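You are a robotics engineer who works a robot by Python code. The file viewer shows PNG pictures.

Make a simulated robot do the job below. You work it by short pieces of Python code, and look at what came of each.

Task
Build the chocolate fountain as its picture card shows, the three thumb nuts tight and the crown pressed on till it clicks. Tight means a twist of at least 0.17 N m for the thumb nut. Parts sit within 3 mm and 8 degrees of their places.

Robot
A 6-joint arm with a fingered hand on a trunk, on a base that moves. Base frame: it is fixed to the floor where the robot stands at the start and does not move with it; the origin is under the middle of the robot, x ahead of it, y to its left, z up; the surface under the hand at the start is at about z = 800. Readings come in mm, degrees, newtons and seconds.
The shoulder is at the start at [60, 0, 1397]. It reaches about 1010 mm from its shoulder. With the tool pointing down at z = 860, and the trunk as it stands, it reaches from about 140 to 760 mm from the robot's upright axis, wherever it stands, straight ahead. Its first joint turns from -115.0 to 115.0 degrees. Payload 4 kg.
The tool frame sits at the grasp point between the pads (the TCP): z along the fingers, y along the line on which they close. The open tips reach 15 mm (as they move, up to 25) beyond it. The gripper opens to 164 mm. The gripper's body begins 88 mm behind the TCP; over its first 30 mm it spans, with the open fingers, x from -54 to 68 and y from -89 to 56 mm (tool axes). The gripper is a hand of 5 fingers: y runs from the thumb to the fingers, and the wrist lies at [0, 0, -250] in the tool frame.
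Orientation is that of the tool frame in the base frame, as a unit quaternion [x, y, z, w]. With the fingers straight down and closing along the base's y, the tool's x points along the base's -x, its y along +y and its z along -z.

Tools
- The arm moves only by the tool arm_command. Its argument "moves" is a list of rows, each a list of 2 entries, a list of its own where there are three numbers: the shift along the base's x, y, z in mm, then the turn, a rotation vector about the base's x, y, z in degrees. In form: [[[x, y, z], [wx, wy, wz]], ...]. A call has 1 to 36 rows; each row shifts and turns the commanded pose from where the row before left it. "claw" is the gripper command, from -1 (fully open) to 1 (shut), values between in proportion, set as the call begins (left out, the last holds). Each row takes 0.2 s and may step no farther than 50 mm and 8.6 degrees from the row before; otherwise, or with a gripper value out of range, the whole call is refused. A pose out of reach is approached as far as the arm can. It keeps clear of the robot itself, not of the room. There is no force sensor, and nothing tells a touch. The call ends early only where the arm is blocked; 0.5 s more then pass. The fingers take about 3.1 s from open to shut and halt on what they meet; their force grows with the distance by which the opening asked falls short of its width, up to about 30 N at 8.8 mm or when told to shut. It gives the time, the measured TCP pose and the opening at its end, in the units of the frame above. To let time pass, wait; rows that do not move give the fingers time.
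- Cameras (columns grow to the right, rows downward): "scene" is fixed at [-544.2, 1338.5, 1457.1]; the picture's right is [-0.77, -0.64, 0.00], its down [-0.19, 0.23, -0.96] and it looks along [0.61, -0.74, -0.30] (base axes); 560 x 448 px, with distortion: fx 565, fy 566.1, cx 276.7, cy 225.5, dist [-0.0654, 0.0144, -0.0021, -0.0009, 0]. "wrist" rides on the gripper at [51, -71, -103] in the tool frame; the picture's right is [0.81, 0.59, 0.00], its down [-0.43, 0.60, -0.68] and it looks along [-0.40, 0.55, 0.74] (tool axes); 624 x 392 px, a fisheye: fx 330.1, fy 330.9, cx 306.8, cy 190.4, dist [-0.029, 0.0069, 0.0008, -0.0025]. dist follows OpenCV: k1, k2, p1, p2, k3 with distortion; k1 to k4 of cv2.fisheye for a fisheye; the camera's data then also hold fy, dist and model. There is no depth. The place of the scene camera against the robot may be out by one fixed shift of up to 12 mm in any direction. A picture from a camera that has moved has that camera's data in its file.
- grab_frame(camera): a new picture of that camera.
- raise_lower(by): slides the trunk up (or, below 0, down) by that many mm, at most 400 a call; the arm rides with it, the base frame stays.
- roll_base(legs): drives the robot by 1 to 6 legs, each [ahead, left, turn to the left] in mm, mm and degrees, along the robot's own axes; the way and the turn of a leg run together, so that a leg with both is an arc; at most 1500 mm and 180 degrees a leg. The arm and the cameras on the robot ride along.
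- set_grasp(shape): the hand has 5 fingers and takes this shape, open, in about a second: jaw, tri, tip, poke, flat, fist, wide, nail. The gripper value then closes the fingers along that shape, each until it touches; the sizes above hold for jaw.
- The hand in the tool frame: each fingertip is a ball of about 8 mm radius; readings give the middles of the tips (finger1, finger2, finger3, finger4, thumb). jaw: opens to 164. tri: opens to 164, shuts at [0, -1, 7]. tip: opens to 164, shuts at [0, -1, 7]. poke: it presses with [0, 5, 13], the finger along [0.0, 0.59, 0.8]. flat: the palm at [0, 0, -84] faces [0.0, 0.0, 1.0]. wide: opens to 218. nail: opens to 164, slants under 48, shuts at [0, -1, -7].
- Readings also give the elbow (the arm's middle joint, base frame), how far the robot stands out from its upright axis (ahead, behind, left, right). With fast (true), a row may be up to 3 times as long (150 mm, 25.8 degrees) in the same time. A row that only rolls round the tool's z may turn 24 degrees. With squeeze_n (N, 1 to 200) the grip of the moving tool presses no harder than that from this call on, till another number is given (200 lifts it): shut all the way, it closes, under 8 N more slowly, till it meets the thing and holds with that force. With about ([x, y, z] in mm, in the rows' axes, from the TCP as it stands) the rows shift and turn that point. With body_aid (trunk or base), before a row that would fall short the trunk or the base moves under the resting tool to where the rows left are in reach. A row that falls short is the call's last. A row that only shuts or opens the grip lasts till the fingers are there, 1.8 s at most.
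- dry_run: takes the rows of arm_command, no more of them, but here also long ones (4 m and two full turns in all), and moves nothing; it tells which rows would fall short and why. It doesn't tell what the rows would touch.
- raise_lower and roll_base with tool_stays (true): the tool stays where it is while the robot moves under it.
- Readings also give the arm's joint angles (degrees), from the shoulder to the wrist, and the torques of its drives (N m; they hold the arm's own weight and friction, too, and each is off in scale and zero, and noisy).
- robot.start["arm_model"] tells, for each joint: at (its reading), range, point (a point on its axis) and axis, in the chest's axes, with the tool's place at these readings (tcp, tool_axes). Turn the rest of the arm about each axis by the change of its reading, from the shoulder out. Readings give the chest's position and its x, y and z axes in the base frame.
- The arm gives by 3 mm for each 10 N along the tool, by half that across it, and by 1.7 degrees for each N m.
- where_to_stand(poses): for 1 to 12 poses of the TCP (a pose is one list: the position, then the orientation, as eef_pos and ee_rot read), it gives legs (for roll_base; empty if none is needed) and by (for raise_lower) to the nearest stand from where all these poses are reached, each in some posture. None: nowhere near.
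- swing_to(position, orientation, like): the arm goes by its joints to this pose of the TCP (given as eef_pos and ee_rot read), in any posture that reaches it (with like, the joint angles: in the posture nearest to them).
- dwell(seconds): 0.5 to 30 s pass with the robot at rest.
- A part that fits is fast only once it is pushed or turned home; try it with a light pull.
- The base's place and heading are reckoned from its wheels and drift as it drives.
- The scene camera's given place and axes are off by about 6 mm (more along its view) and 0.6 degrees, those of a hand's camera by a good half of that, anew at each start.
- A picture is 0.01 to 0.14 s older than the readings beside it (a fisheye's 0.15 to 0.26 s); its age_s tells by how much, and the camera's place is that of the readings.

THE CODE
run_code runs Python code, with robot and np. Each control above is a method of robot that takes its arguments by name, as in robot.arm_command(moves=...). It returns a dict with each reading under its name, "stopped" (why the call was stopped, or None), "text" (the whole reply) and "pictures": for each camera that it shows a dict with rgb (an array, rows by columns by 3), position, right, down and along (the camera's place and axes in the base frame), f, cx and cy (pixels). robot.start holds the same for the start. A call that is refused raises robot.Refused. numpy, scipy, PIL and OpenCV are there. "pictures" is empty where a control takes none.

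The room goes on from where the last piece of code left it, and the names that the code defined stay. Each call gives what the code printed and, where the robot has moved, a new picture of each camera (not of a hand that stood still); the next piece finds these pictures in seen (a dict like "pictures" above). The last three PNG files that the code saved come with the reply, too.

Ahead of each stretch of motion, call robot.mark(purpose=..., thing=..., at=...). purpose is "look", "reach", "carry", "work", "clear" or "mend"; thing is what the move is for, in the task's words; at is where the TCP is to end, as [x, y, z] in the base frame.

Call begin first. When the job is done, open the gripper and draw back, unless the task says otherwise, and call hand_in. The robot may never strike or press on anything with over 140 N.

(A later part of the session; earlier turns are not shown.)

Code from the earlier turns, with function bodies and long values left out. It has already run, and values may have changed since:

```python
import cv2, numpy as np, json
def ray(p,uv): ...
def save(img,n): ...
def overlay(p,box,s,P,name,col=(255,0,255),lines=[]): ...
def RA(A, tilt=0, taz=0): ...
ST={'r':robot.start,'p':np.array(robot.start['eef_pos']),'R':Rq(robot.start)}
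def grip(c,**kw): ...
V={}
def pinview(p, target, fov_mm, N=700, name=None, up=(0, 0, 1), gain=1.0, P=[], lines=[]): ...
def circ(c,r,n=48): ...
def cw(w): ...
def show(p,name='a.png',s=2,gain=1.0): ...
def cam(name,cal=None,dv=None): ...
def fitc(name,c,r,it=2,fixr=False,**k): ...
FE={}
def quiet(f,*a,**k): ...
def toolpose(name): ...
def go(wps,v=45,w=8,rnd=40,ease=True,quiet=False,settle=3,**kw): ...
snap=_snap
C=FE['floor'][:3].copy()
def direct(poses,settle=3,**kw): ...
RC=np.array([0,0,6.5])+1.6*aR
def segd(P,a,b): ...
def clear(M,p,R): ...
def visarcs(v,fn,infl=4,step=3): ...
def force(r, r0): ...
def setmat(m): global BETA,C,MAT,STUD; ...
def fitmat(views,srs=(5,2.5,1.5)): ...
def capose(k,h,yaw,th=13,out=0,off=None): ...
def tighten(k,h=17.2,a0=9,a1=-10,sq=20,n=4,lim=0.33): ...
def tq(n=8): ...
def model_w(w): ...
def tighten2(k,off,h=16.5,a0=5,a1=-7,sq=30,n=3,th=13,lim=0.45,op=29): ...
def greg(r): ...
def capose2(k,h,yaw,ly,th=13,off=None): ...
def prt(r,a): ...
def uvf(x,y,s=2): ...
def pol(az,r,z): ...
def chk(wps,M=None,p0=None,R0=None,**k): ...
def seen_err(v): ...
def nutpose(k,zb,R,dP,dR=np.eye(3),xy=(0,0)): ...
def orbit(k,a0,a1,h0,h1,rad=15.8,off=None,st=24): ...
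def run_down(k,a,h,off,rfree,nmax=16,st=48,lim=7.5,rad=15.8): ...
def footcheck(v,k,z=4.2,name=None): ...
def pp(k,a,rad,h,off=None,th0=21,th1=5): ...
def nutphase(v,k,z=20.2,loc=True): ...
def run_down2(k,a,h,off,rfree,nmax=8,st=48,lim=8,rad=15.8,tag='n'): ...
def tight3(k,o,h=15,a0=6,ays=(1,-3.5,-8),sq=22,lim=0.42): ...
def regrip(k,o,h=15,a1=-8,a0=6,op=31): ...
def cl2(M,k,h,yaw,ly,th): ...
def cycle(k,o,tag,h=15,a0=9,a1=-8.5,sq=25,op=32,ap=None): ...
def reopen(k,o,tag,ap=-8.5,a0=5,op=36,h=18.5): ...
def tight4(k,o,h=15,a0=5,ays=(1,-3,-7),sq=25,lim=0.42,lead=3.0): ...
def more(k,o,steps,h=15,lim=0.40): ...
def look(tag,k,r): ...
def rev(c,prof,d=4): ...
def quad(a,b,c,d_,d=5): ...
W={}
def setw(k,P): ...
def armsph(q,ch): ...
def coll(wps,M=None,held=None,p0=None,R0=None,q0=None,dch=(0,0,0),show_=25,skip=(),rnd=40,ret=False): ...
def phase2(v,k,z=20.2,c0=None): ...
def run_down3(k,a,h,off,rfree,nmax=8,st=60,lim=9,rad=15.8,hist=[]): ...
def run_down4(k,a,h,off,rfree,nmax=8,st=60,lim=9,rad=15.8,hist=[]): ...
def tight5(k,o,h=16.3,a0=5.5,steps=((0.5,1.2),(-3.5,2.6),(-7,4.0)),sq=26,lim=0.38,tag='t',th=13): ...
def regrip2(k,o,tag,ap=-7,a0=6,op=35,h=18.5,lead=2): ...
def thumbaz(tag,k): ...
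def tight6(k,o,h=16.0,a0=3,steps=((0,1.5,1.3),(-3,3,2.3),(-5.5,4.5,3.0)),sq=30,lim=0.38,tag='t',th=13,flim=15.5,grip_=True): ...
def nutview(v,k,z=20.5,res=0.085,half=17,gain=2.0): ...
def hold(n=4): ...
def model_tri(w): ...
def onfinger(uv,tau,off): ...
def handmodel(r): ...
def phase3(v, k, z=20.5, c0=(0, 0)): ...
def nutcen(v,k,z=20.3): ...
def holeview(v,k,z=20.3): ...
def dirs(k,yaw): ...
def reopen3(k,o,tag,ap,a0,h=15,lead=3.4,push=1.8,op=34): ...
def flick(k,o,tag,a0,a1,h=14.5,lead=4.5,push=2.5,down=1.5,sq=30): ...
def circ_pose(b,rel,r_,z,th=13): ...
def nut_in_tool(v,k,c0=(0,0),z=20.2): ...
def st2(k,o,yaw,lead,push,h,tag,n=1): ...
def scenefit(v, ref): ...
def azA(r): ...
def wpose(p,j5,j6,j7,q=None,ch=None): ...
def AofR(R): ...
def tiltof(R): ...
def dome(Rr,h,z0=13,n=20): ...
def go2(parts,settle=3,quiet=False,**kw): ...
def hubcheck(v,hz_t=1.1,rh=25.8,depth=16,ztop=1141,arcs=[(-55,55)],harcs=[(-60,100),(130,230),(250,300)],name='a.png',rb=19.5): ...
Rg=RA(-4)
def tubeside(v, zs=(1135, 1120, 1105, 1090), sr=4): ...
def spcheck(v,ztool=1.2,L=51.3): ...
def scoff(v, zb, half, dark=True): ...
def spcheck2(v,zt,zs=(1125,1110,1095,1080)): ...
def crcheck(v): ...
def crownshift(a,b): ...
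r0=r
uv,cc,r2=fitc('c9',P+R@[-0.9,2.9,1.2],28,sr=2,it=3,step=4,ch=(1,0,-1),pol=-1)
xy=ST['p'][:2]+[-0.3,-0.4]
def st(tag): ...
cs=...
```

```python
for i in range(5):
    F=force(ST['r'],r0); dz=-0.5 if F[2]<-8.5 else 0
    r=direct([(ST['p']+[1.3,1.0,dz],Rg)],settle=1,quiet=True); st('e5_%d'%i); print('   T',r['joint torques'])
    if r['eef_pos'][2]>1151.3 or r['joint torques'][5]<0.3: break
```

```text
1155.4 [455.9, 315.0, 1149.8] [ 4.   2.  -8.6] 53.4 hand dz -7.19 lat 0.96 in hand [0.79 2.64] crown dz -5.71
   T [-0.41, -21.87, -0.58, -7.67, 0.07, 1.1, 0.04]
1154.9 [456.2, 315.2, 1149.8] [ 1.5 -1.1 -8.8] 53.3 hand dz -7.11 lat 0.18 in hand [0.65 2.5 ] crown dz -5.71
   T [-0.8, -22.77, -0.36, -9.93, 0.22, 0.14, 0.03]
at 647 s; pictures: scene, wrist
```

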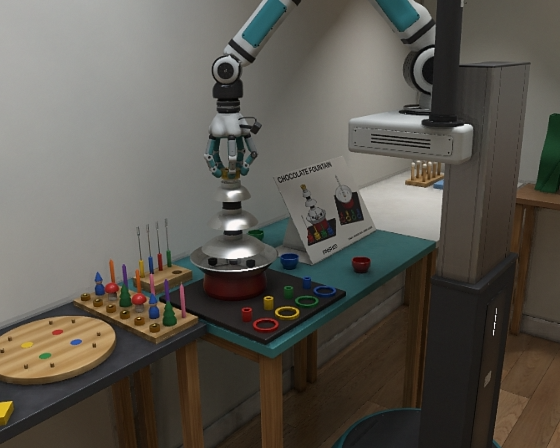

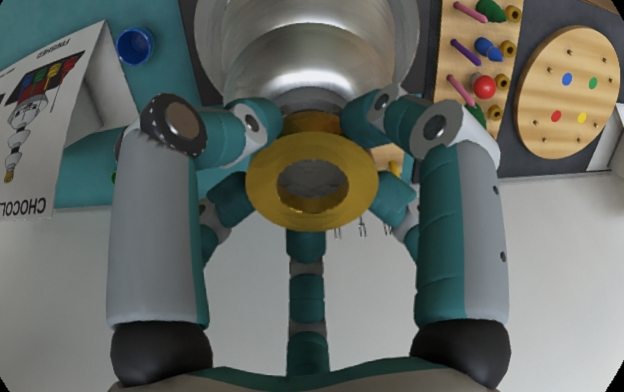

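```python
r=direct([(ST['p']+[-0.3,-0.2,-3.5],Rg)],settle=1,quiet=True); st('e6')
robot.mark(purpose='clear',thing='crown',at=[455,317,1180])
r=direct([(ST['p'],Rg)],settle=1,claw=cw(76)); print(r['fingertips'])
p=snap('e7'); show(p,'a.png',2,1.2); snap('s_e7','scene')
a=overlay(cam('s_e6'),(205,150,260,205),10,[],'b.png'); b=overlay(cam('s_e7'),(205,150,260,205),10,[],'b.png'); save(np.hstack([a,b]),'b.png')
```

```text
1151.4 [456.4, 315.2, 1149.6] [-1.5 -0.6 -2.7] 53.2 hand dz -7.37 lat 0.34 in hand [0.26 2.06] crown dz -6.22
t 648.8 pos [455.0, 315.4, 1149.7] err [-0.3 -2.  -1.7] [ 0.3 -0.   0. ] grip 75.9 stop None
  J [-38.3, 30.0, 0.0, 109.5, 0.4, 40.2, 6.0] T [0.06, -19.79, -0.74, -7.32, -0.03, 0.09, 0.08]
[[44.4, -13.7, 6.0], [26.4, 37.5, 6.0], [-27.9, 37.4, 5.9], [-42.3, -13.2, 7.0], [0.0, -46.1, 6.8]]
at 649 s; pictures: scene, wrist, a.png, b.png
```

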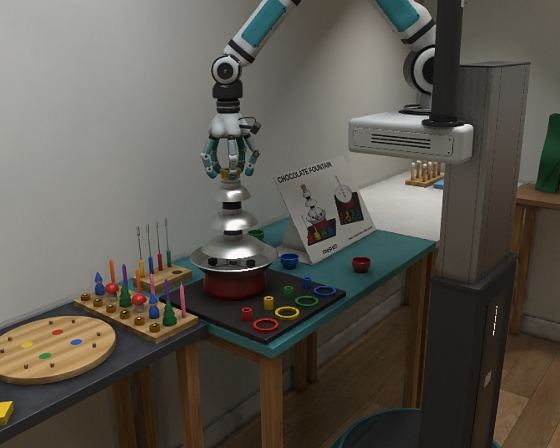

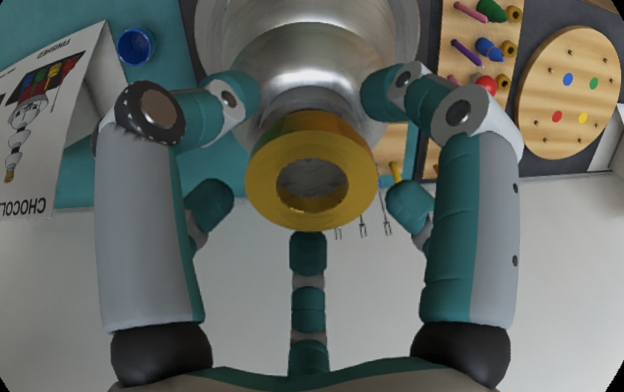

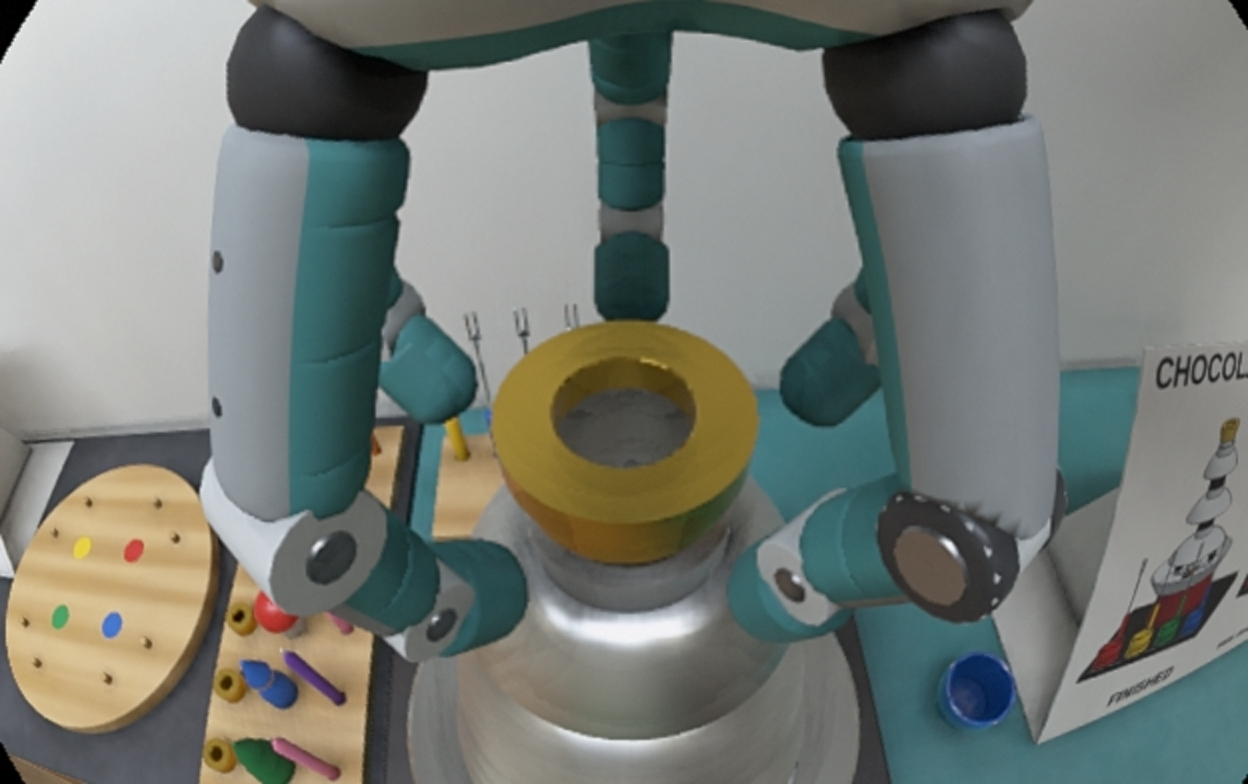

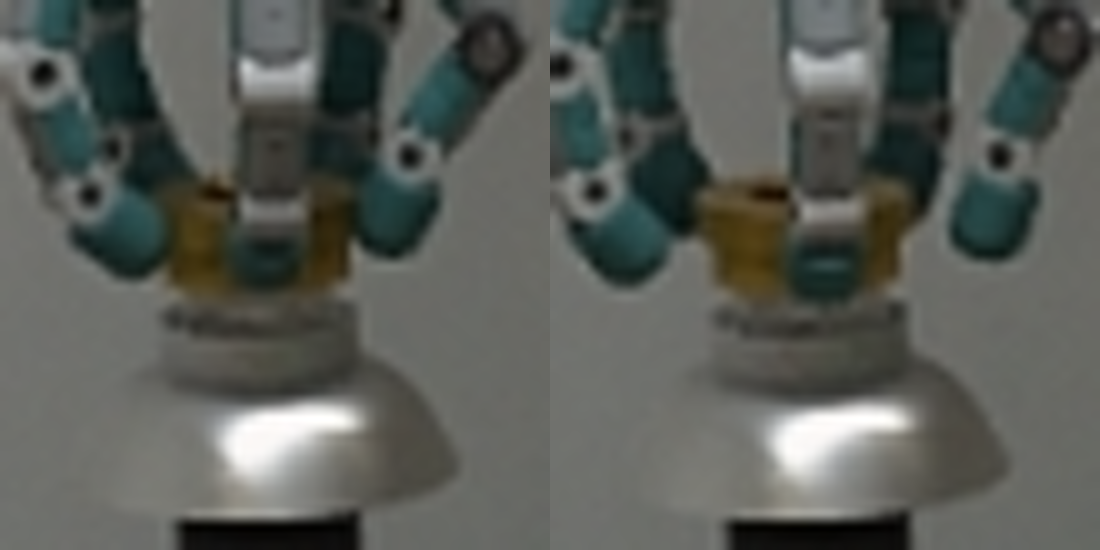

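```python
for k in ('ringR','ringY','ringG','ringB','sockR','sockY','sockG','sockB','cupB'): print(k,np.round(FE[k],1))
ims=[pinview(cam('t2'),(263,-26,818),80,500,None,gain=1.4)[0],pinview(cam('m3'),(705,-340,818),80,500,None,gain=1.4)[0],pinview(cam('c1'),(459,71,818),80,500,None,gain=1.4)[0]]
ims2=[pinview(cam('c3'),(243,195,820),80,500,None,gain=1.5)[0],pinview(cam('c3'),(303,194,832),50,500,None,gain=1.5)[0],pinview(cam('k2'),(706,339,855),80,500,None,gain=1.4)[0]]
save(np.vstack([np.hstack(ims),np.hstack(ims2)]),'a.png')
```

```text
ringR [242.7 439.3 825.3  30.2]
ringY [242.4 357.2 825.4  30.4]
ringG [242.1 276.4 825.4  30.1]
ringB [242.3 194.8 825.   30.1]
sockR [303.3 438.9 845.2]
sockY [303.2 356.6 845.1]
sockG [303.  275.2 845.7]
sockB [301.9 193.9 845.1]
cupB [459.2  70.8 835.5  29. ]
at 649 s; pictures: a.png
```

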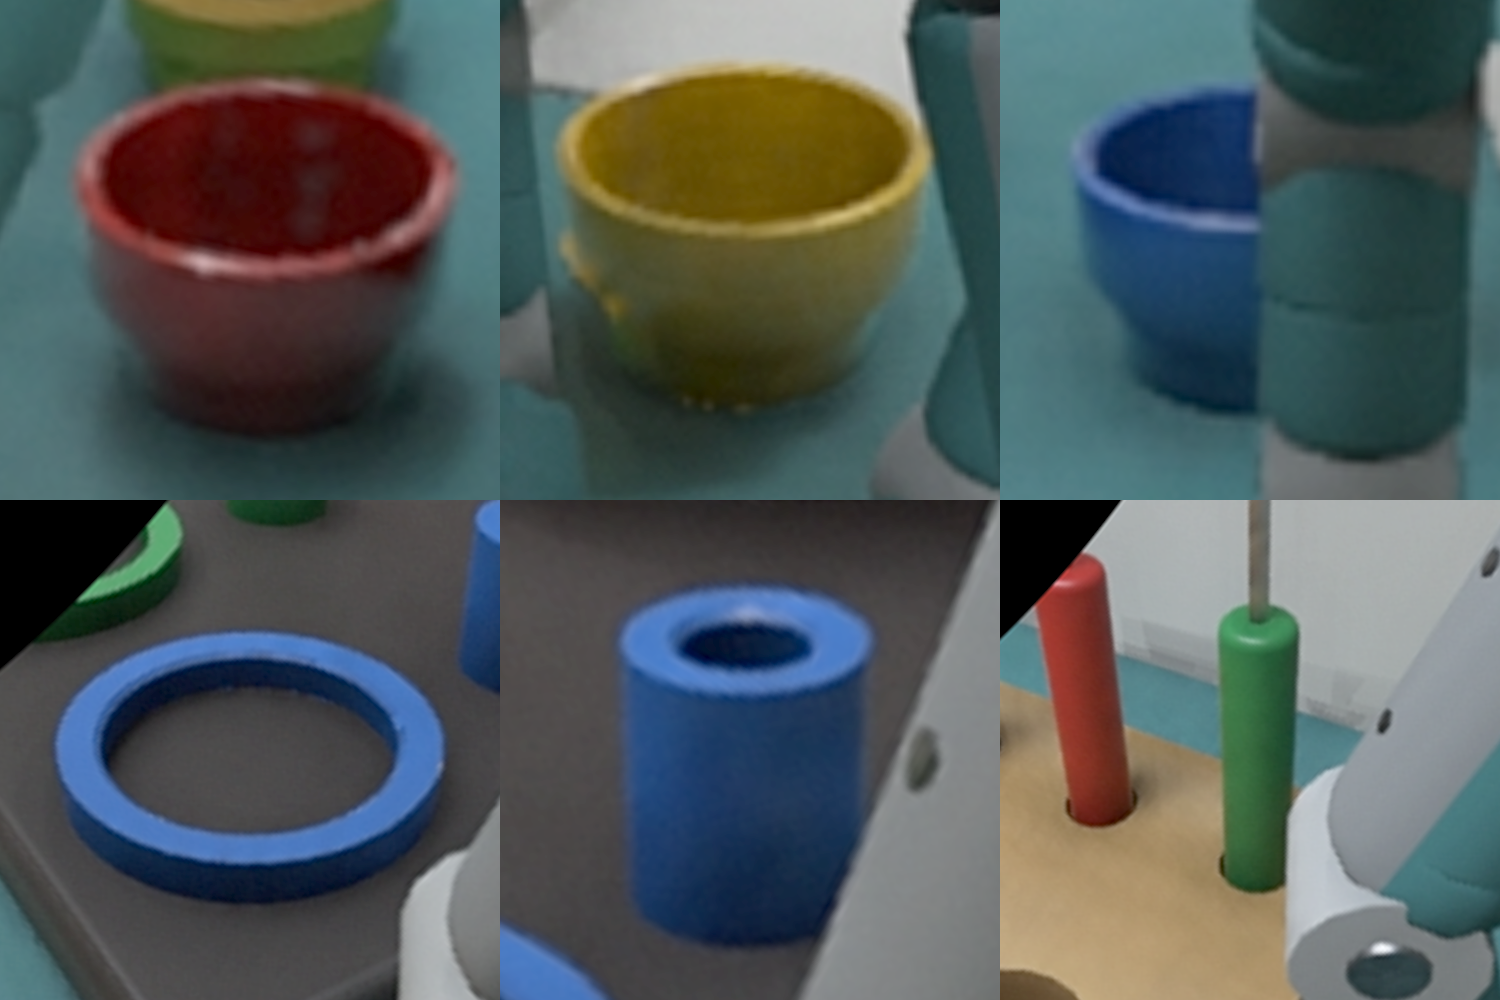

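```python
uv,cr,rr=fitc('c3',FE['ringB'][:3],30.2,sr=3,it=3,step=4,ch=(0,0,1),pol=-1,arcs=[(0,190)])
uv,ci,ri=fitc('c3',cr,23,sr=2,it=3,step=4,ch=(0,0,1),pol=1,arcs=[(200,340)])
for z in (815,817,819):
    uv,cb,rb=fitc('c3',np.r_[cr[:2],z],30.2,sr=2,it=3,step=4,ch=(0,0,1),pol=-1,arcs=[(180,300)],fixr=True)
uv,cs,rs=fitc('c3',FE['sockB'][:3],12,sr=3,it=3,step=6,ch=(0,0,1),pol=-1,arcs=[(-50,120)])
uv,cs2,rs2=fitc('c3',cs,6.5,sr=1.5,it=3,step=8,ch=(0,0,1),pol=1)
for z in (834,836):
    uv,cc,rc=fitc('t2',(263,-26,z),29,sr=5,it=3,step=4,ch=(1,-0.5,-0.5),pol=-1,arcs=[(-10,200)])
uv,cf,rf=fitc('t2',(263,-26,800),21,sr=5,it=3,step=4,ch=(1,-0.5,-0.5),pol=-1,arcs=[(210,350)])
for v in ('v1','v2','c1','c2','c3'):
    try:
        uv,cc,rc=fitc(v,(263,-28,835.5),29,sr=5,it=3,step=4,ch=(1,-0.5,-0.5),pol=-1,fixr=True,arcs=[(-50,50)] if v[0]=='v' else [(200,300)])
    except Exception as e: print(v,e)
uv,cc,rc=fitc('m3',(706,-342,835.5),29,sr=6,it=3,step=4,ch=(1,0.3,-1),pol=-1,arcs=[(180,360)])
uv,cf,rf=fitc('m3',(cc[0],cc[1],800),21,sr=3,it=3,step=4,ch=(1,0.3,-1),pol=-1,arcs=[(40,180)])
pinview(cam('m3'),(705,-340,818),80,700,'a.png',gain=1.4,lines=[circ(cc,29),circ((cc[0],cc[1],800),21.5),circ((cc[0],cc[1],822),28.5)]);
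```

```text
c3 c [241.93 193.6  824.97] r 29.89 n 47 / 48 mad 0.09
c3 c [241.18 192.42 824.97] r 23.0 n 35 / 35 mad 0.08
Traceback (most recent call last):
  File "code279", line 4, in <module>
    uv,cb,rb=fitc('c3',np.r_[cr[:2],z],30.2,sr=2,it=3,step=4,ch=(0,0,1),pol=-1,arcs=[(180,300)],fixr=True)
             ~~~~^^^^^^^^^^^^^^^^^^^^^^^^^^^^^^^^^^^^^^^^^^^^^^^^^^^^^^^^^^^^^^^^^^^^^^^^^^^^^^^^^^^^^^^^^
  File "code9", line 44, in fitc
    uv=edges(p,c,r,**k); P=onz(p,uv,c[2])[:,:2]
                           ~~~^^^^^^^^^^^
  File "code2", line 31, in onz
    r=ray(p,uv); t=(z-p['position'][2])/r[:,2]
  File "code2", line 21, in ray
    x=(uv[:,0]-p['cx'])/p['f']; y=(uv[:,1]-p['cy'])/p['fy']; thd=np.hypot(x,y); th=thd.copy()
       ~~^^^^^
IndexError: index 0 is out of bounds for axis 1 with size 0
at 649 s; pictures: none, as the robot has not moved
```

```python
def tf(*a,**k):
    try: return fitc(*a,**k)
    except Exception as e: print(a[0],'fail'); return None,np.array(a[1],float),a[2]
for z in (815,817,819): tf('c3',np.r_[cr[:2],z],30,sr=3,it=2,step=4,ch=(0,0,1),pol=-1,arcs=[(200,300)],fixr=True,thr=1)
uv,cs,rs=tf('c3',FE['sockB'][:3],12,sr=3,it=3,step=6,ch=(0,0,1),pol=-1,arcs=[(-50,120)])
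uv,cs2,rs2=tf('c3',cs,6.5,sr=1.5,it=3,step=8,ch=(0,0,1),pol=1)
for z in (834,836): tf('t2',(263,-26,z),29,sr=5,it=3,step=4,ch=(1,-0.5,-0.5),pol=-1,arcs=[(-10,200)])
tf('t2',(263,-26,800),21,sr=5,it=3,step=4,ch=(1,-0.5,-0.5),pol=-1,arcs=[(210,350)])
for v in ('v1','v2','c2','c3'): tf(v,(263,-28,835.5),29,sr=5,it=3,step=4,ch=(1,-0.5,-0.5),pol=-1,fixr=True,arcs=[(-50,50)] if v[0]=='v' else [(200,300)])
uv,cc,rc=tf('m3',(706,-342,835.5),29,sr=6,it=3,step=4,ch=(1,0.3,-1),pol=-1,arcs=[(180,360)])
uv,cf,rf=tf('m3',(cc[0],cc[1],800),21,sr=3,it=3,step=4,ch=(1,0.3,-1),pol=-1,arcs=[(40,180)])
pinview(cam('m3'),(705,-340,818),80,700,'a.png',gain=1.4,lines=[circ(cc,29),circ((cc[0],cc[1],800),21.5),circ((cc[0],cc[1],822),28.5)]);
pinview(cam('c3'),(243,195,820),80,700,'b.png',gain=1.5,lines=[circ(cr,30),circ(np.r_[cr[:2],817],30),circ(np.r_[cr[:2],817],23)]);
```

```text
c3 c [244.03 196.67 815.  ] r 30 n 21 / 24 mad 0.23
c3 c [242.8  195.07 817.  ] r 30 n 23 / 24 mad 0.24
c3 c [241.75 193.43 819.  ] r 30 n 23 / 23 mad 0.25
c3 c [301.55 193.32 845.11] r 11.93 n 26 / 29 mad 0.11
c3 c [300.02 192.04 845.11] r 6.03 n 43 / 43 mad 0.38
t2 c [265.49 -26.87 834.  ] r 29.4 n 52 / 53 mad 0.27
t2 c [265.78 -30.36 836.  ] r 29.06 n 52 / 53 mad 0.28
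t2 c [265.95 -31.83 800.  ] r 20.17 n 23 / 23 mad 0.39
v1 c [266.63 -35.76 835.5 ] r 29 n 24 / 25 mad 0.07
v2 c [266.92 -35.88 835.5 ] r 29 n 24 / 25 mad 0.05
c2 c [267.45 -34.48 835.5 ] r 29 n 25 / 25 mad 0.22
c3 c [266.7 -34.1 835.5] r 29 n 25 / 25 mad 0.14
m3 c [ 707.47 -344.47  835.5 ] r 29.02 n 42 / 42 mad 0.32
m3 c [ 707.25 -342.28  800.  ] r 20.25 n 14 / 19 mad 0.17
at 649 s; pictures: a.png, b.png
```

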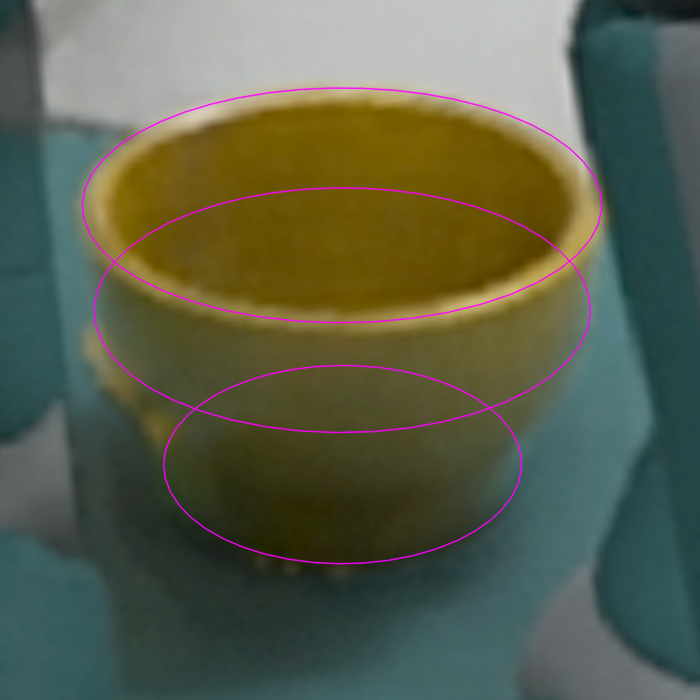

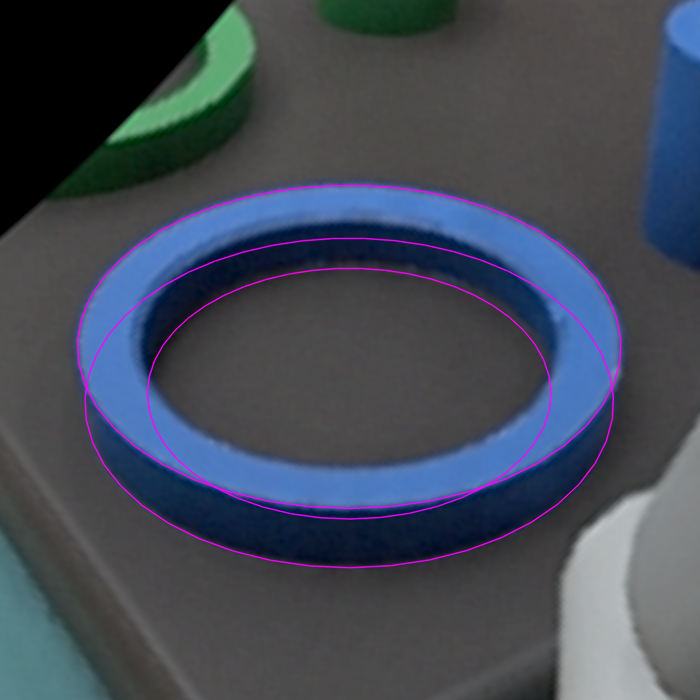

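```python
setw('crownT',rev(C,[(24,1128),(28,1150),(15,1150)]))
def cupw(k,c,z0=800): setw(k,rev(c,[(20.5,z0),(21,z0+7),(27.5,z0+22),(29,z0+36),(26,z0+36)]))
cupw('cupR',(266.7,-35)); cupw('cupY',(707.4,-343.5))
Rc=RA(-27); p_=ST['p'].copy()
parts=[([(np.array([p_[0],p_[1],1180.]),Rg)],30,8,0,False),([(np.array([432,235,1190.]),Rg),(np.array([390,100,1105.]),RA(-12)),(np.array([310,-5,935.]),Rc),(np.array([267,-34,885.]),Rc),(np.array([266.5,-33.5,866.]),Rc)],45,8,30,True)]
q=coll(sum([a[0] for a in parts],[]),show_=60,M=model_w(76),rnd=10);
robot.mark(purpose='reach',thing='red cup',at=[266,-34,838])
r=go2(parts,settle=3)
def cupfit(v,c0,chv,z=835.8,sr=6):
    p=snap(v); P,R=toolpose(v); uv,cc,rc=fitc(v,(c0[0],c0[1],z),29,sr=sr,it=3,step=4,ch=chv,pol=-1,arcs=[(AofR(R)-100,AofR(R)+100)])
    print('ring',np.round(P+R@RC,1),'cup-ring',np.round(cc-(P+R@RC),2),'tool',np.round(R.T@(cc-P),2))
    pinview(cam(v),cc+[0,0,-10],100,700,'a.png',gain=1.3,lines=[circ(cc,rc)]); return cc,rc,P,R
CH={'R':(1,-0.5,-0.5),'Y':(1,0.3,-1),'G':(-0.3,1,-1),'B':(0,-1,1)}
cc,rc,P,R=cupfit('r1',(266.7,-35),CH['R'])
```

```text
end [ 10.  67. 137.   0. -24. -19.] min [-39.  18. 108.  -0. -24. -19.] max [ 10.  67. 143.   0.  44.   7.] step 1.9 err 0.0
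  crownT/hand 9 @[455, 317, 1161]; tube/hand 19 @[455, 317, 1161]; cupR/hand 19 @[266, -34, 866]; smallT/hand 32 @[455, 317, 1161]; table/hand 50 @[266, -34, 866]; spT2/hand 51 @[455, 317, 1161]
t 653.4 pos [266.3, -35.0, 862.5] err [-0.2 -1.5 -3.5] [-0.1 -0.1  0.3] grip 75.8 stop None
  J [9.8, 67.2, 0.0, 137.5, -0.1, -24.7, -19.0] T [0.43, -15.87, -0.52, 2.68, -0.07, 0.22, 0.02]
r1 c [266.72 -35.88 835.8 ] r 28.63 n 44 / 50 mad 0.09
ring [266.7 -35.1 857. ] cup-ring [ 2.000e-02 -7.500e-01 -2.119e+01] tool [-1.67  1.18 27.7 ]
at 653 s; pictures: scene, wrist, a.png
```

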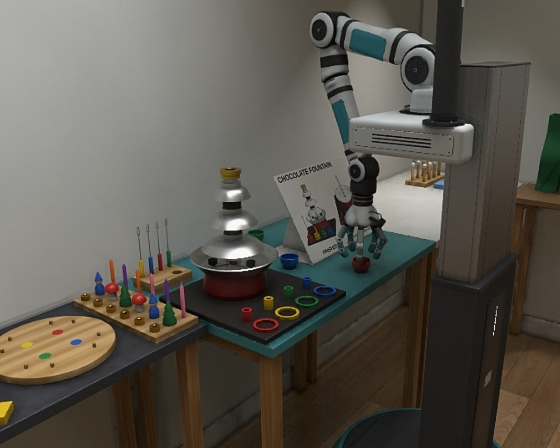

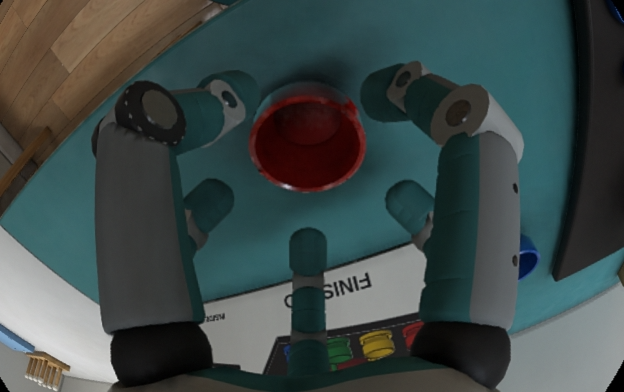

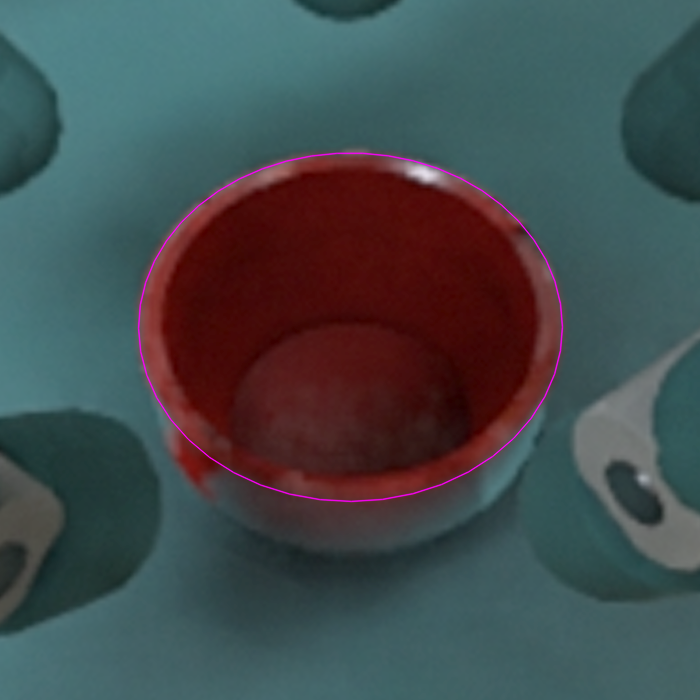

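```python
p_=ST['p'].copy()
r=go([(p_+[-1.0,-0.3,-26.5],Rc)],v=10,settle=1,quiet=True,claw=cw(70))
r=grip(1,squeeze_n=8)
def heldcup(v,chv,zt=0.5):
    p=snap(v); P,R=toolpose(v); A=AofR(R); out=[]
    for z in (zt-1.5,zt+1.5):
        uv,cc,rc=quiet(fitc,v,P+R@[-1,1.5,z],28.7,sr=3,it=3,step=4,ch=chv,pol=-1,arcs=[(A-110,A+110)]); out.append(np.r_[R.T@(cc-P),rc])
    out=np.array(out); u=(28.7-out[0,3])/(out[1,3]-out[0,3]); t=out[0]+u*(out[1]-out[0]); print('cup in tool',np.round(out,2),np.round(t,2),'ring',np.round(P+R@RC,1)); return t[:3]
ct=heldcup('r2',CH['R']); show(V['r2'],'a.png',2,1.3)
W.pop('cupR',None)
CUPH=np.array([[rr*np.cos(a),rr*np.sin(a),z,1] for a in np.linspace(0,6.28,14) for rr,z in ((28,1),(27,14),(20,36))])
p0=ST['p'].copy(); tg=np.r_[FE['ringR'][:2],0]-Rc@np.r_[RC[:2],0]+[0,1,870]
parts=[([(p0+[0,0,6],Rc)],8,8,0,False),([(p0+[0,4,55],Rc),(np.array([250,150,905.]),Rc),(tg+[0,-25,32],Rc),(tg+[0,0,12],Rc)],45,8,25,True),([(tg,Rc)],7,8,0,False)]
q=coll(sum([a[0] for a in parts],[]),held=CUPH,show_=50,rnd=10);
```

```text
t 655.8 pos [266.9, -34.9, 837.5] err [ 1.4 -1.1 -2. ] [-0.1 -0.1  0.3] grip 52.3 stop None
  J [9.8, 71.9, 0.0, 133.8, -0.1, -25.7, -19.0] T [0.35, -16.32, -0.23, 2.74, -0.09, 0.06, 0.07]
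  tips [[31.6, -10.2, 6.3], [20.4, 27.9, 6.4], [-20.7, 29.2, 5.9], [-32.3, -9.6, 5.7], [0.1, -33.0, 6.5]]
cup in tool [[-0.14  0.58 -1.   27.81]
 [-1.7   2.74  2.   28.62]] [-1.85  2.95  2.29 28.7 ] ring [266.3 -34.  832.4]
end [-68.  67.  99.   0.  14.  58.] min [-68.  57.  99.  -6. -25. -19.] max [ 10.  70. 142.   5.  15.  58.] step 10.5 err 0.0
  ringR/hand 8 @[241, 441, 870]; table/hand 12 @[266, -33, 849]; sockR/hand 19 @[241, 441, 870]; sockB/hand 31 @[249, 192, 905]; sockG/hand 33 @[246, 281, 904]; ringY/hand 34 @[241, 441, 870]; sockY/hand 34 @[243, 361, 903]; bowl/hand 36 @[244, 341, 903]; ringG/hand 41 @[244, 321, 903]; ringB/hand 42 @[247, 242, 904]
at 656 s; pictures: scene, wrist, a.png
```

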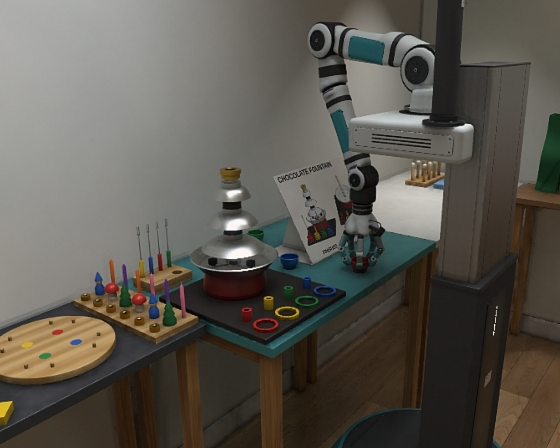

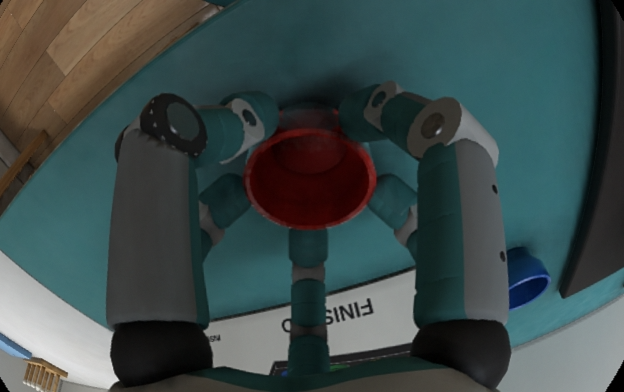

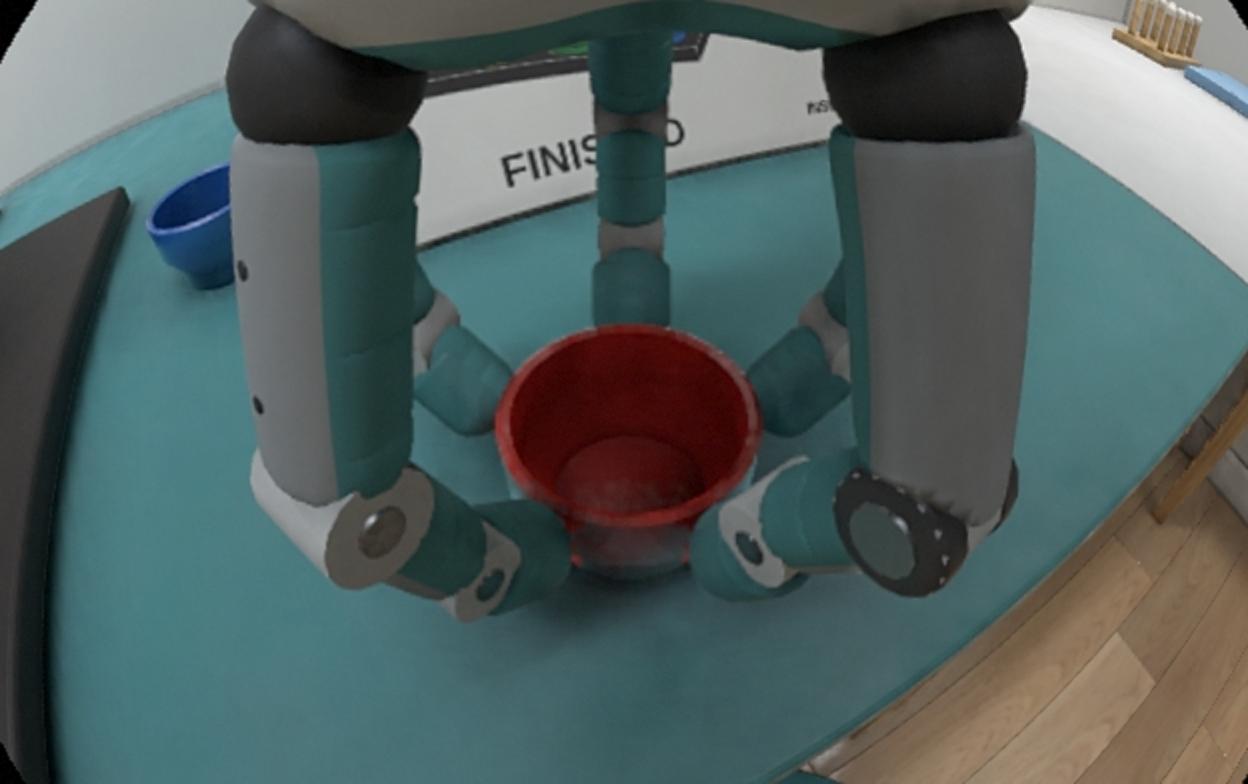

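```python
tg=np.r_[FE['ringR'][:2],0]-Rc@np.r_[ct[:2],0]+[0,0.5,872]
parts=[([(p0+[0,0,6],Rc)],8,8,0,False),([(p0+[0,4,55],Rc),(np.array([250,150,905.]),Rc),(tg+[0,-25,30],Rc),(tg+[0,0,12],Rc)],42,8,25,True),([(tg,Rc)],7,8,0,False)]
robot.mark(purpose='carry',thing='red cup',at=[241,440,857])
r=go2(parts,settle=3)
ct=heldcup('r3',CH['R'],2); show(V['r3'],'a.png',2,1.3)
P,R=toolpose('r3'); ft=P+R@(ct+[0,0,36]); print('foot',ft)
pinview(cam('r3'),ft,100,700,'b.png',gain=1.4,lines=[circ(ft,20.5),circ(FE['ringR'][:3],30.1),circ(FE['ringR'][:3],23.5)]);
snap('s_r3','scene'); overlay(cam('s_r3'),(240,290,295,340),14,[],'c.png',lines=[circ(FE['ringR'][:3],30.1)]);
```

```text
t 660.0 pos [240.5, 438.5, 868.7] err [ 1.  -2.7 -3.3] [-0.1 -0.1  0.2] grip 51.7 stop None
  J [-67.6, 66.1, 0.0, 100.1, 0.0, 13.7, 58.3] T [0.43, -22.77, 0.53, -3.59, 0.01, 0.13, 0.1]
cup in tool [[-0.58  2.04  0.5  28.28]
 [-2.12  4.22  3.5  29.1 ]] [-1.38  3.16  2.05 28.7 ] ring [242.7 439.6 862.3]
foot [244.64918527 439.43889218 830.70621996]
at 660 s; pictures: scene, wrist, a.png, b.png, c.png
```

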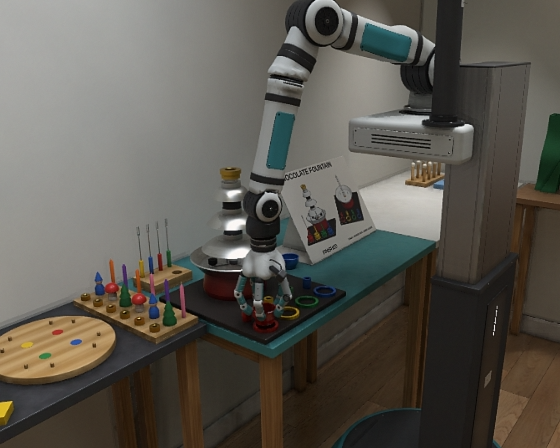

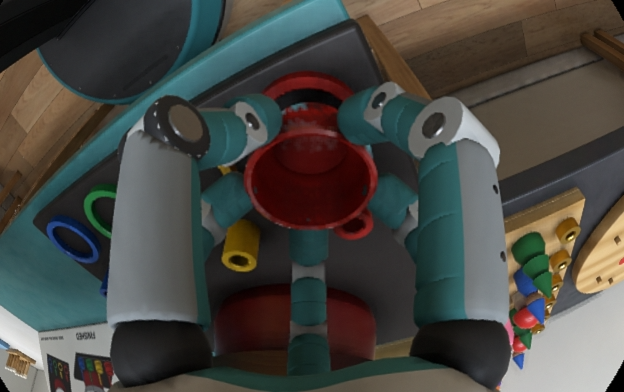

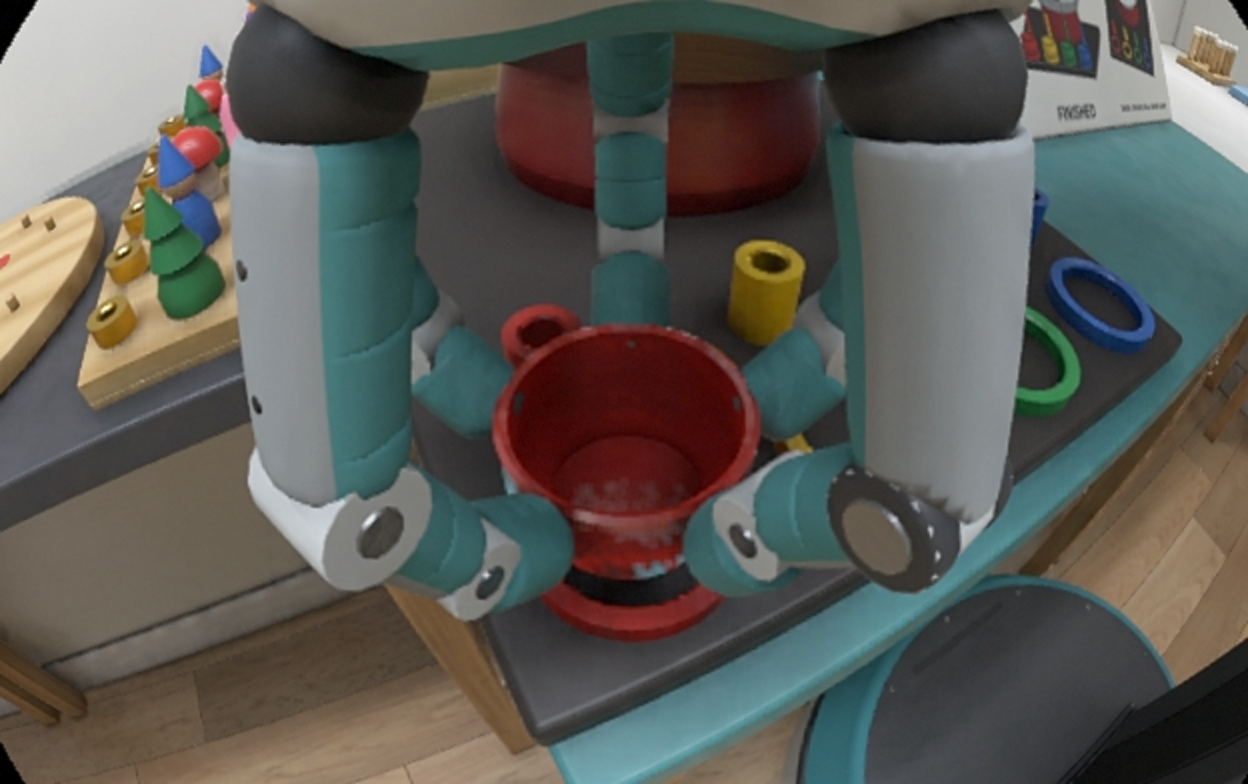

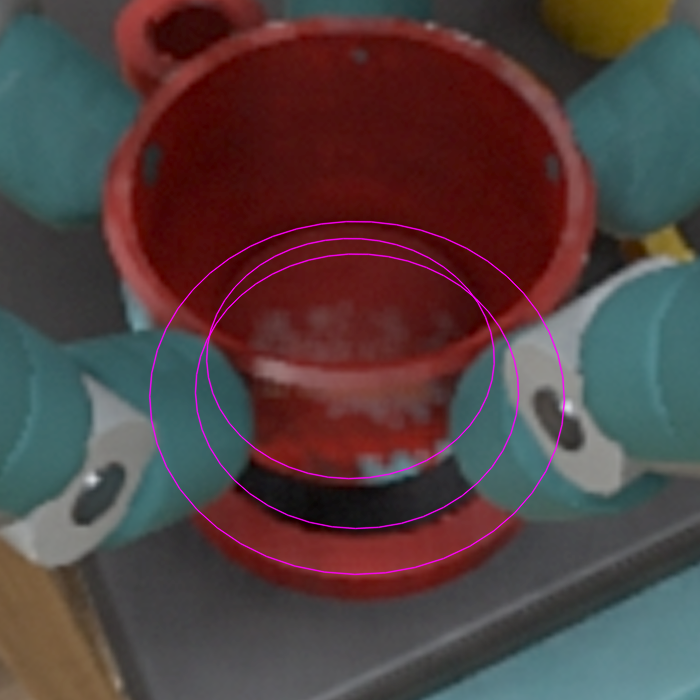

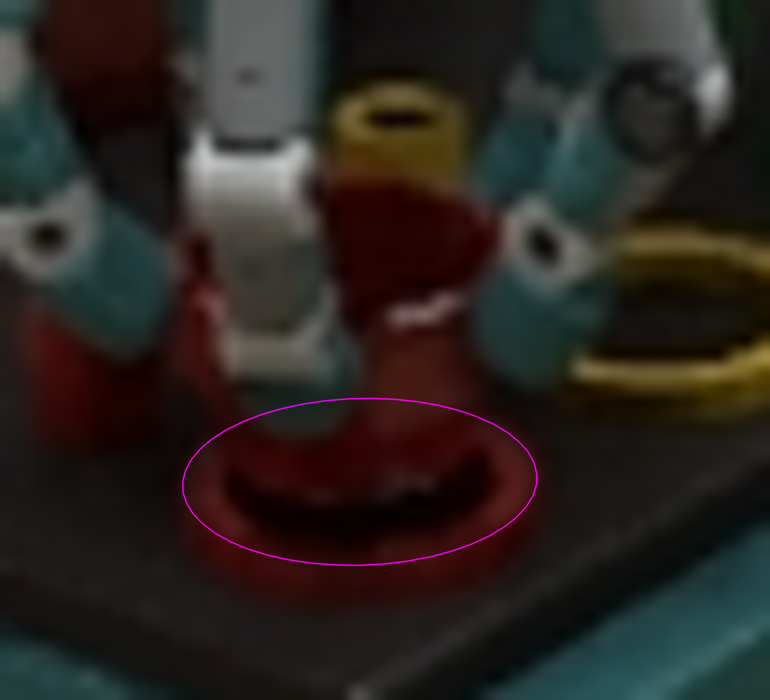

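```python
r0=ST['r']; p_=ST['p'].copy()
r=direct([(p_+[-1.5,0,-3],Rc),(p_+[-1.6,0,-7],Rc),(p_+[-1.6,0,-11],Rc),(p_+[-1.6,0,-13.5],Rc)],settle=1); print(force(r,r0))
ct=heldcup('r4',CH['R'],2); P,R=toolpose('r4'); print('rim',P+R@ct)
pinview(cam('r4'),P+R@(ct+[0,0,30]),100,700,'b.png',gain=1.4);
snap('s_r4','scene'); overlay(cam('s_r4'),(240,290,295,340),14,[],'c.png');
```

```text
t 661.2 pos [238.2, 439.5, 855.8] err [ 0.3 -1.7 -2.7] [-0.1 -0.1  0.3] grip 51.8 stop None
  J [-67.9, 68.2, 0.0, 98.7, 0.0, 12.9, 58.6] T [0.05, -21.6, -0.28, -3.21, 0.03, -0.01, 0.05]
[ 0.4 -0.7  3.4]
cup in tool [[-0.68  2.22  0.5  28.33]
 [-2.22  4.41  3.5  29.14]] [-1.38  3.22  1.87 28.7 ] ring [237.8 440.4 849.8]
rim [239.79309402 440.26323025 854.47098613]
at 661 s; pictures: scene, wrist, b.png, c.png
```

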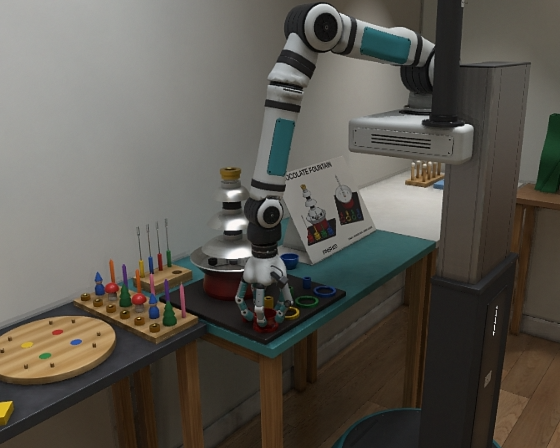

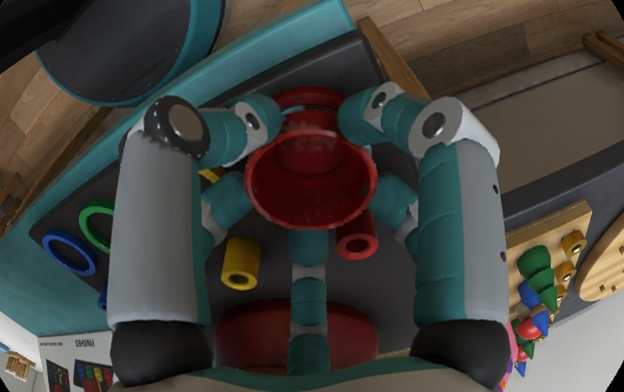

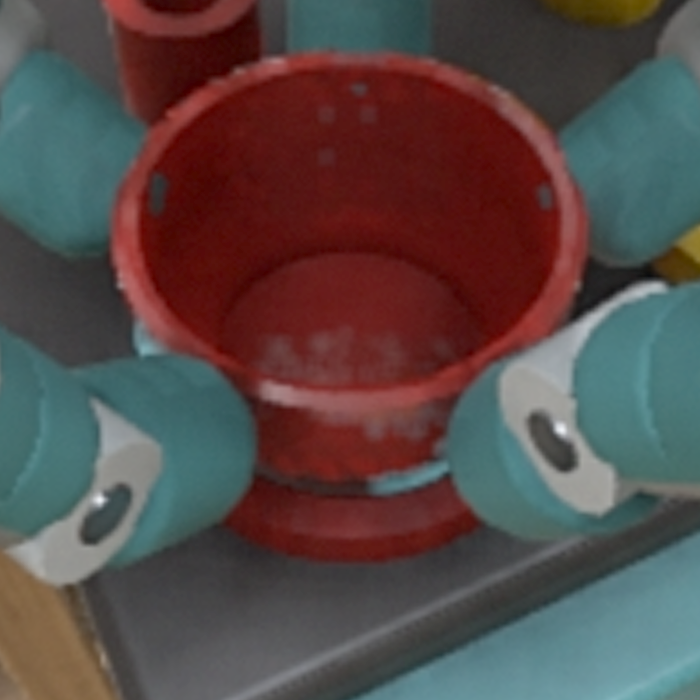

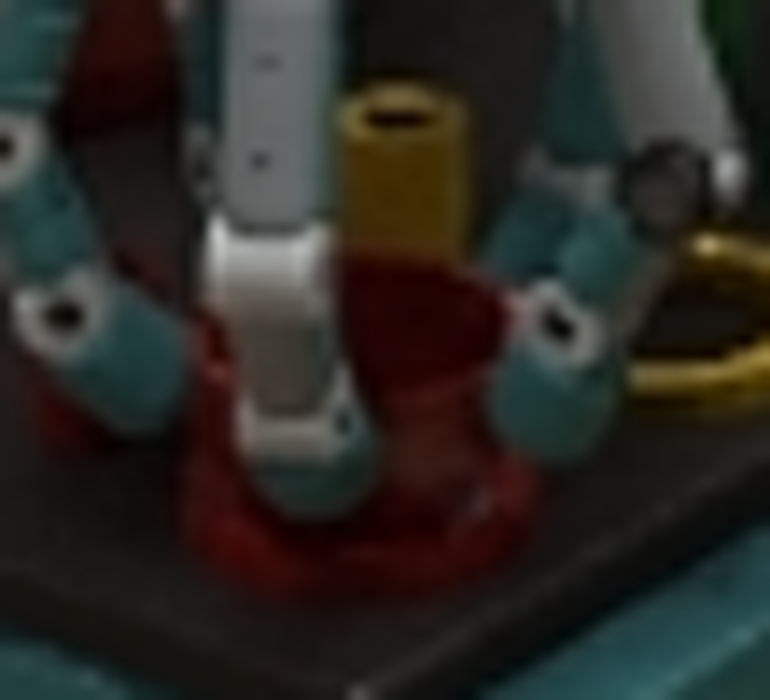

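```python
robot.mark(purpose='clear',thing='red cup',at=[238,430,930])
r=direct([(ST['p'],Rc)],settle=1,claw=cw(74),quiet=True)
p=snap('r5'); P,R=toolpose('r5')
uv,cc,rc=fitc('r5',(241,440,854.3),28.7,sr=3,it=3,step=4,ch=CH['R'],pol=-1,arcs=[(-137,83)])
uv,cr,rr=tf('r5',FE['ringR'][:3],30.1,sr=3,it=3,step=3,ch=(1,0,0),pol=-1,arcs=[(120,190)],fixr=True)
pinview(cam('r5'),cc+[0,0,-25],100,700,'b.png',gain=1.4,lines=[circ(cc,rc),circ(cr,rr)]);
s=cam('s_r4')
for u in ((421,400),(449,400),(501,400),(349,135),(445,140),(472,135)):
    d=ray(s,np.array([u],float))[0]; print(u,[ (y,np.round(s['position']+d*(y-s['position'][1])/d[1]).tolist()) for y in (130,100,80,-80,-100)])
overlay(s,(330,40,560,448),3,[],'a.png');
```

```text
r5 c [241.5  438.73 854.3 ] r 28.8 n 54 / 55 mad 0.12
r5 c [242.24 438.24 825.27] r 30.1 n 21 / 22 mad 0.07
(421, 400) [(130, [-31.0, 130.0, 556.0]), (100, [-18.0, 100.0, 534.0]), (80, [-10.0, 80.0, 519.0]), (-80, [58.0, -80.0, 400.0]), (-100, [67.0, -100.0, 385.0])]
(449, 400) [(130, [-106.0, 130.0, 588.0]), (100, [-96.0, 100.0, 566.0]), (80, [-88.0, 80.0, 552.0]), (-80, [-30.0, -80.0, 438.0]), (-100, [-23.0, -100.0, 423.0])]
(501, 400) [(130, [-234.0, 130.0, 641.0]), (100, [-226.0, 100.0, 621.0]), (80, [-221.0, 80.0, 607.0]), (-80, [-180.0, -80.0, 500.0]), (-100, [-175.0, -100.0, 487.0])]
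(349, 135) [(130, [216.0, 130.0, 1235.0]), (100, [235.0, 100.0, 1230.0]), (80, [248.0, 80.0, 1226.0]), (-80, [348.0, -80.0, 1197.0]), (-100, [360.0, -100.0, 1193.0])]
(445, 140) [(130, [-39.0, 130.0, 1247.0]), (100, [-26.0, 100.0, 1242.0]), (80, [-18.0, 80.0, 1238.0]), (-80, [49.0, -80.0, 1211.0]), (-100, [57.0, -100.0, 1207.0])]
(472, 135) [(130, [-100.0, 130.0, 1264.0]), (100, [-89.0, 100.0, 1259.0]), (80, [-82.0, 80.0, 1256.0]), (-80, [-23.0, -80.0, 1230.0]), (-100, [-16.0, -100.0, 1227.0])]
at 663 s; pictures: scene, wrist, b.png, a.png
```

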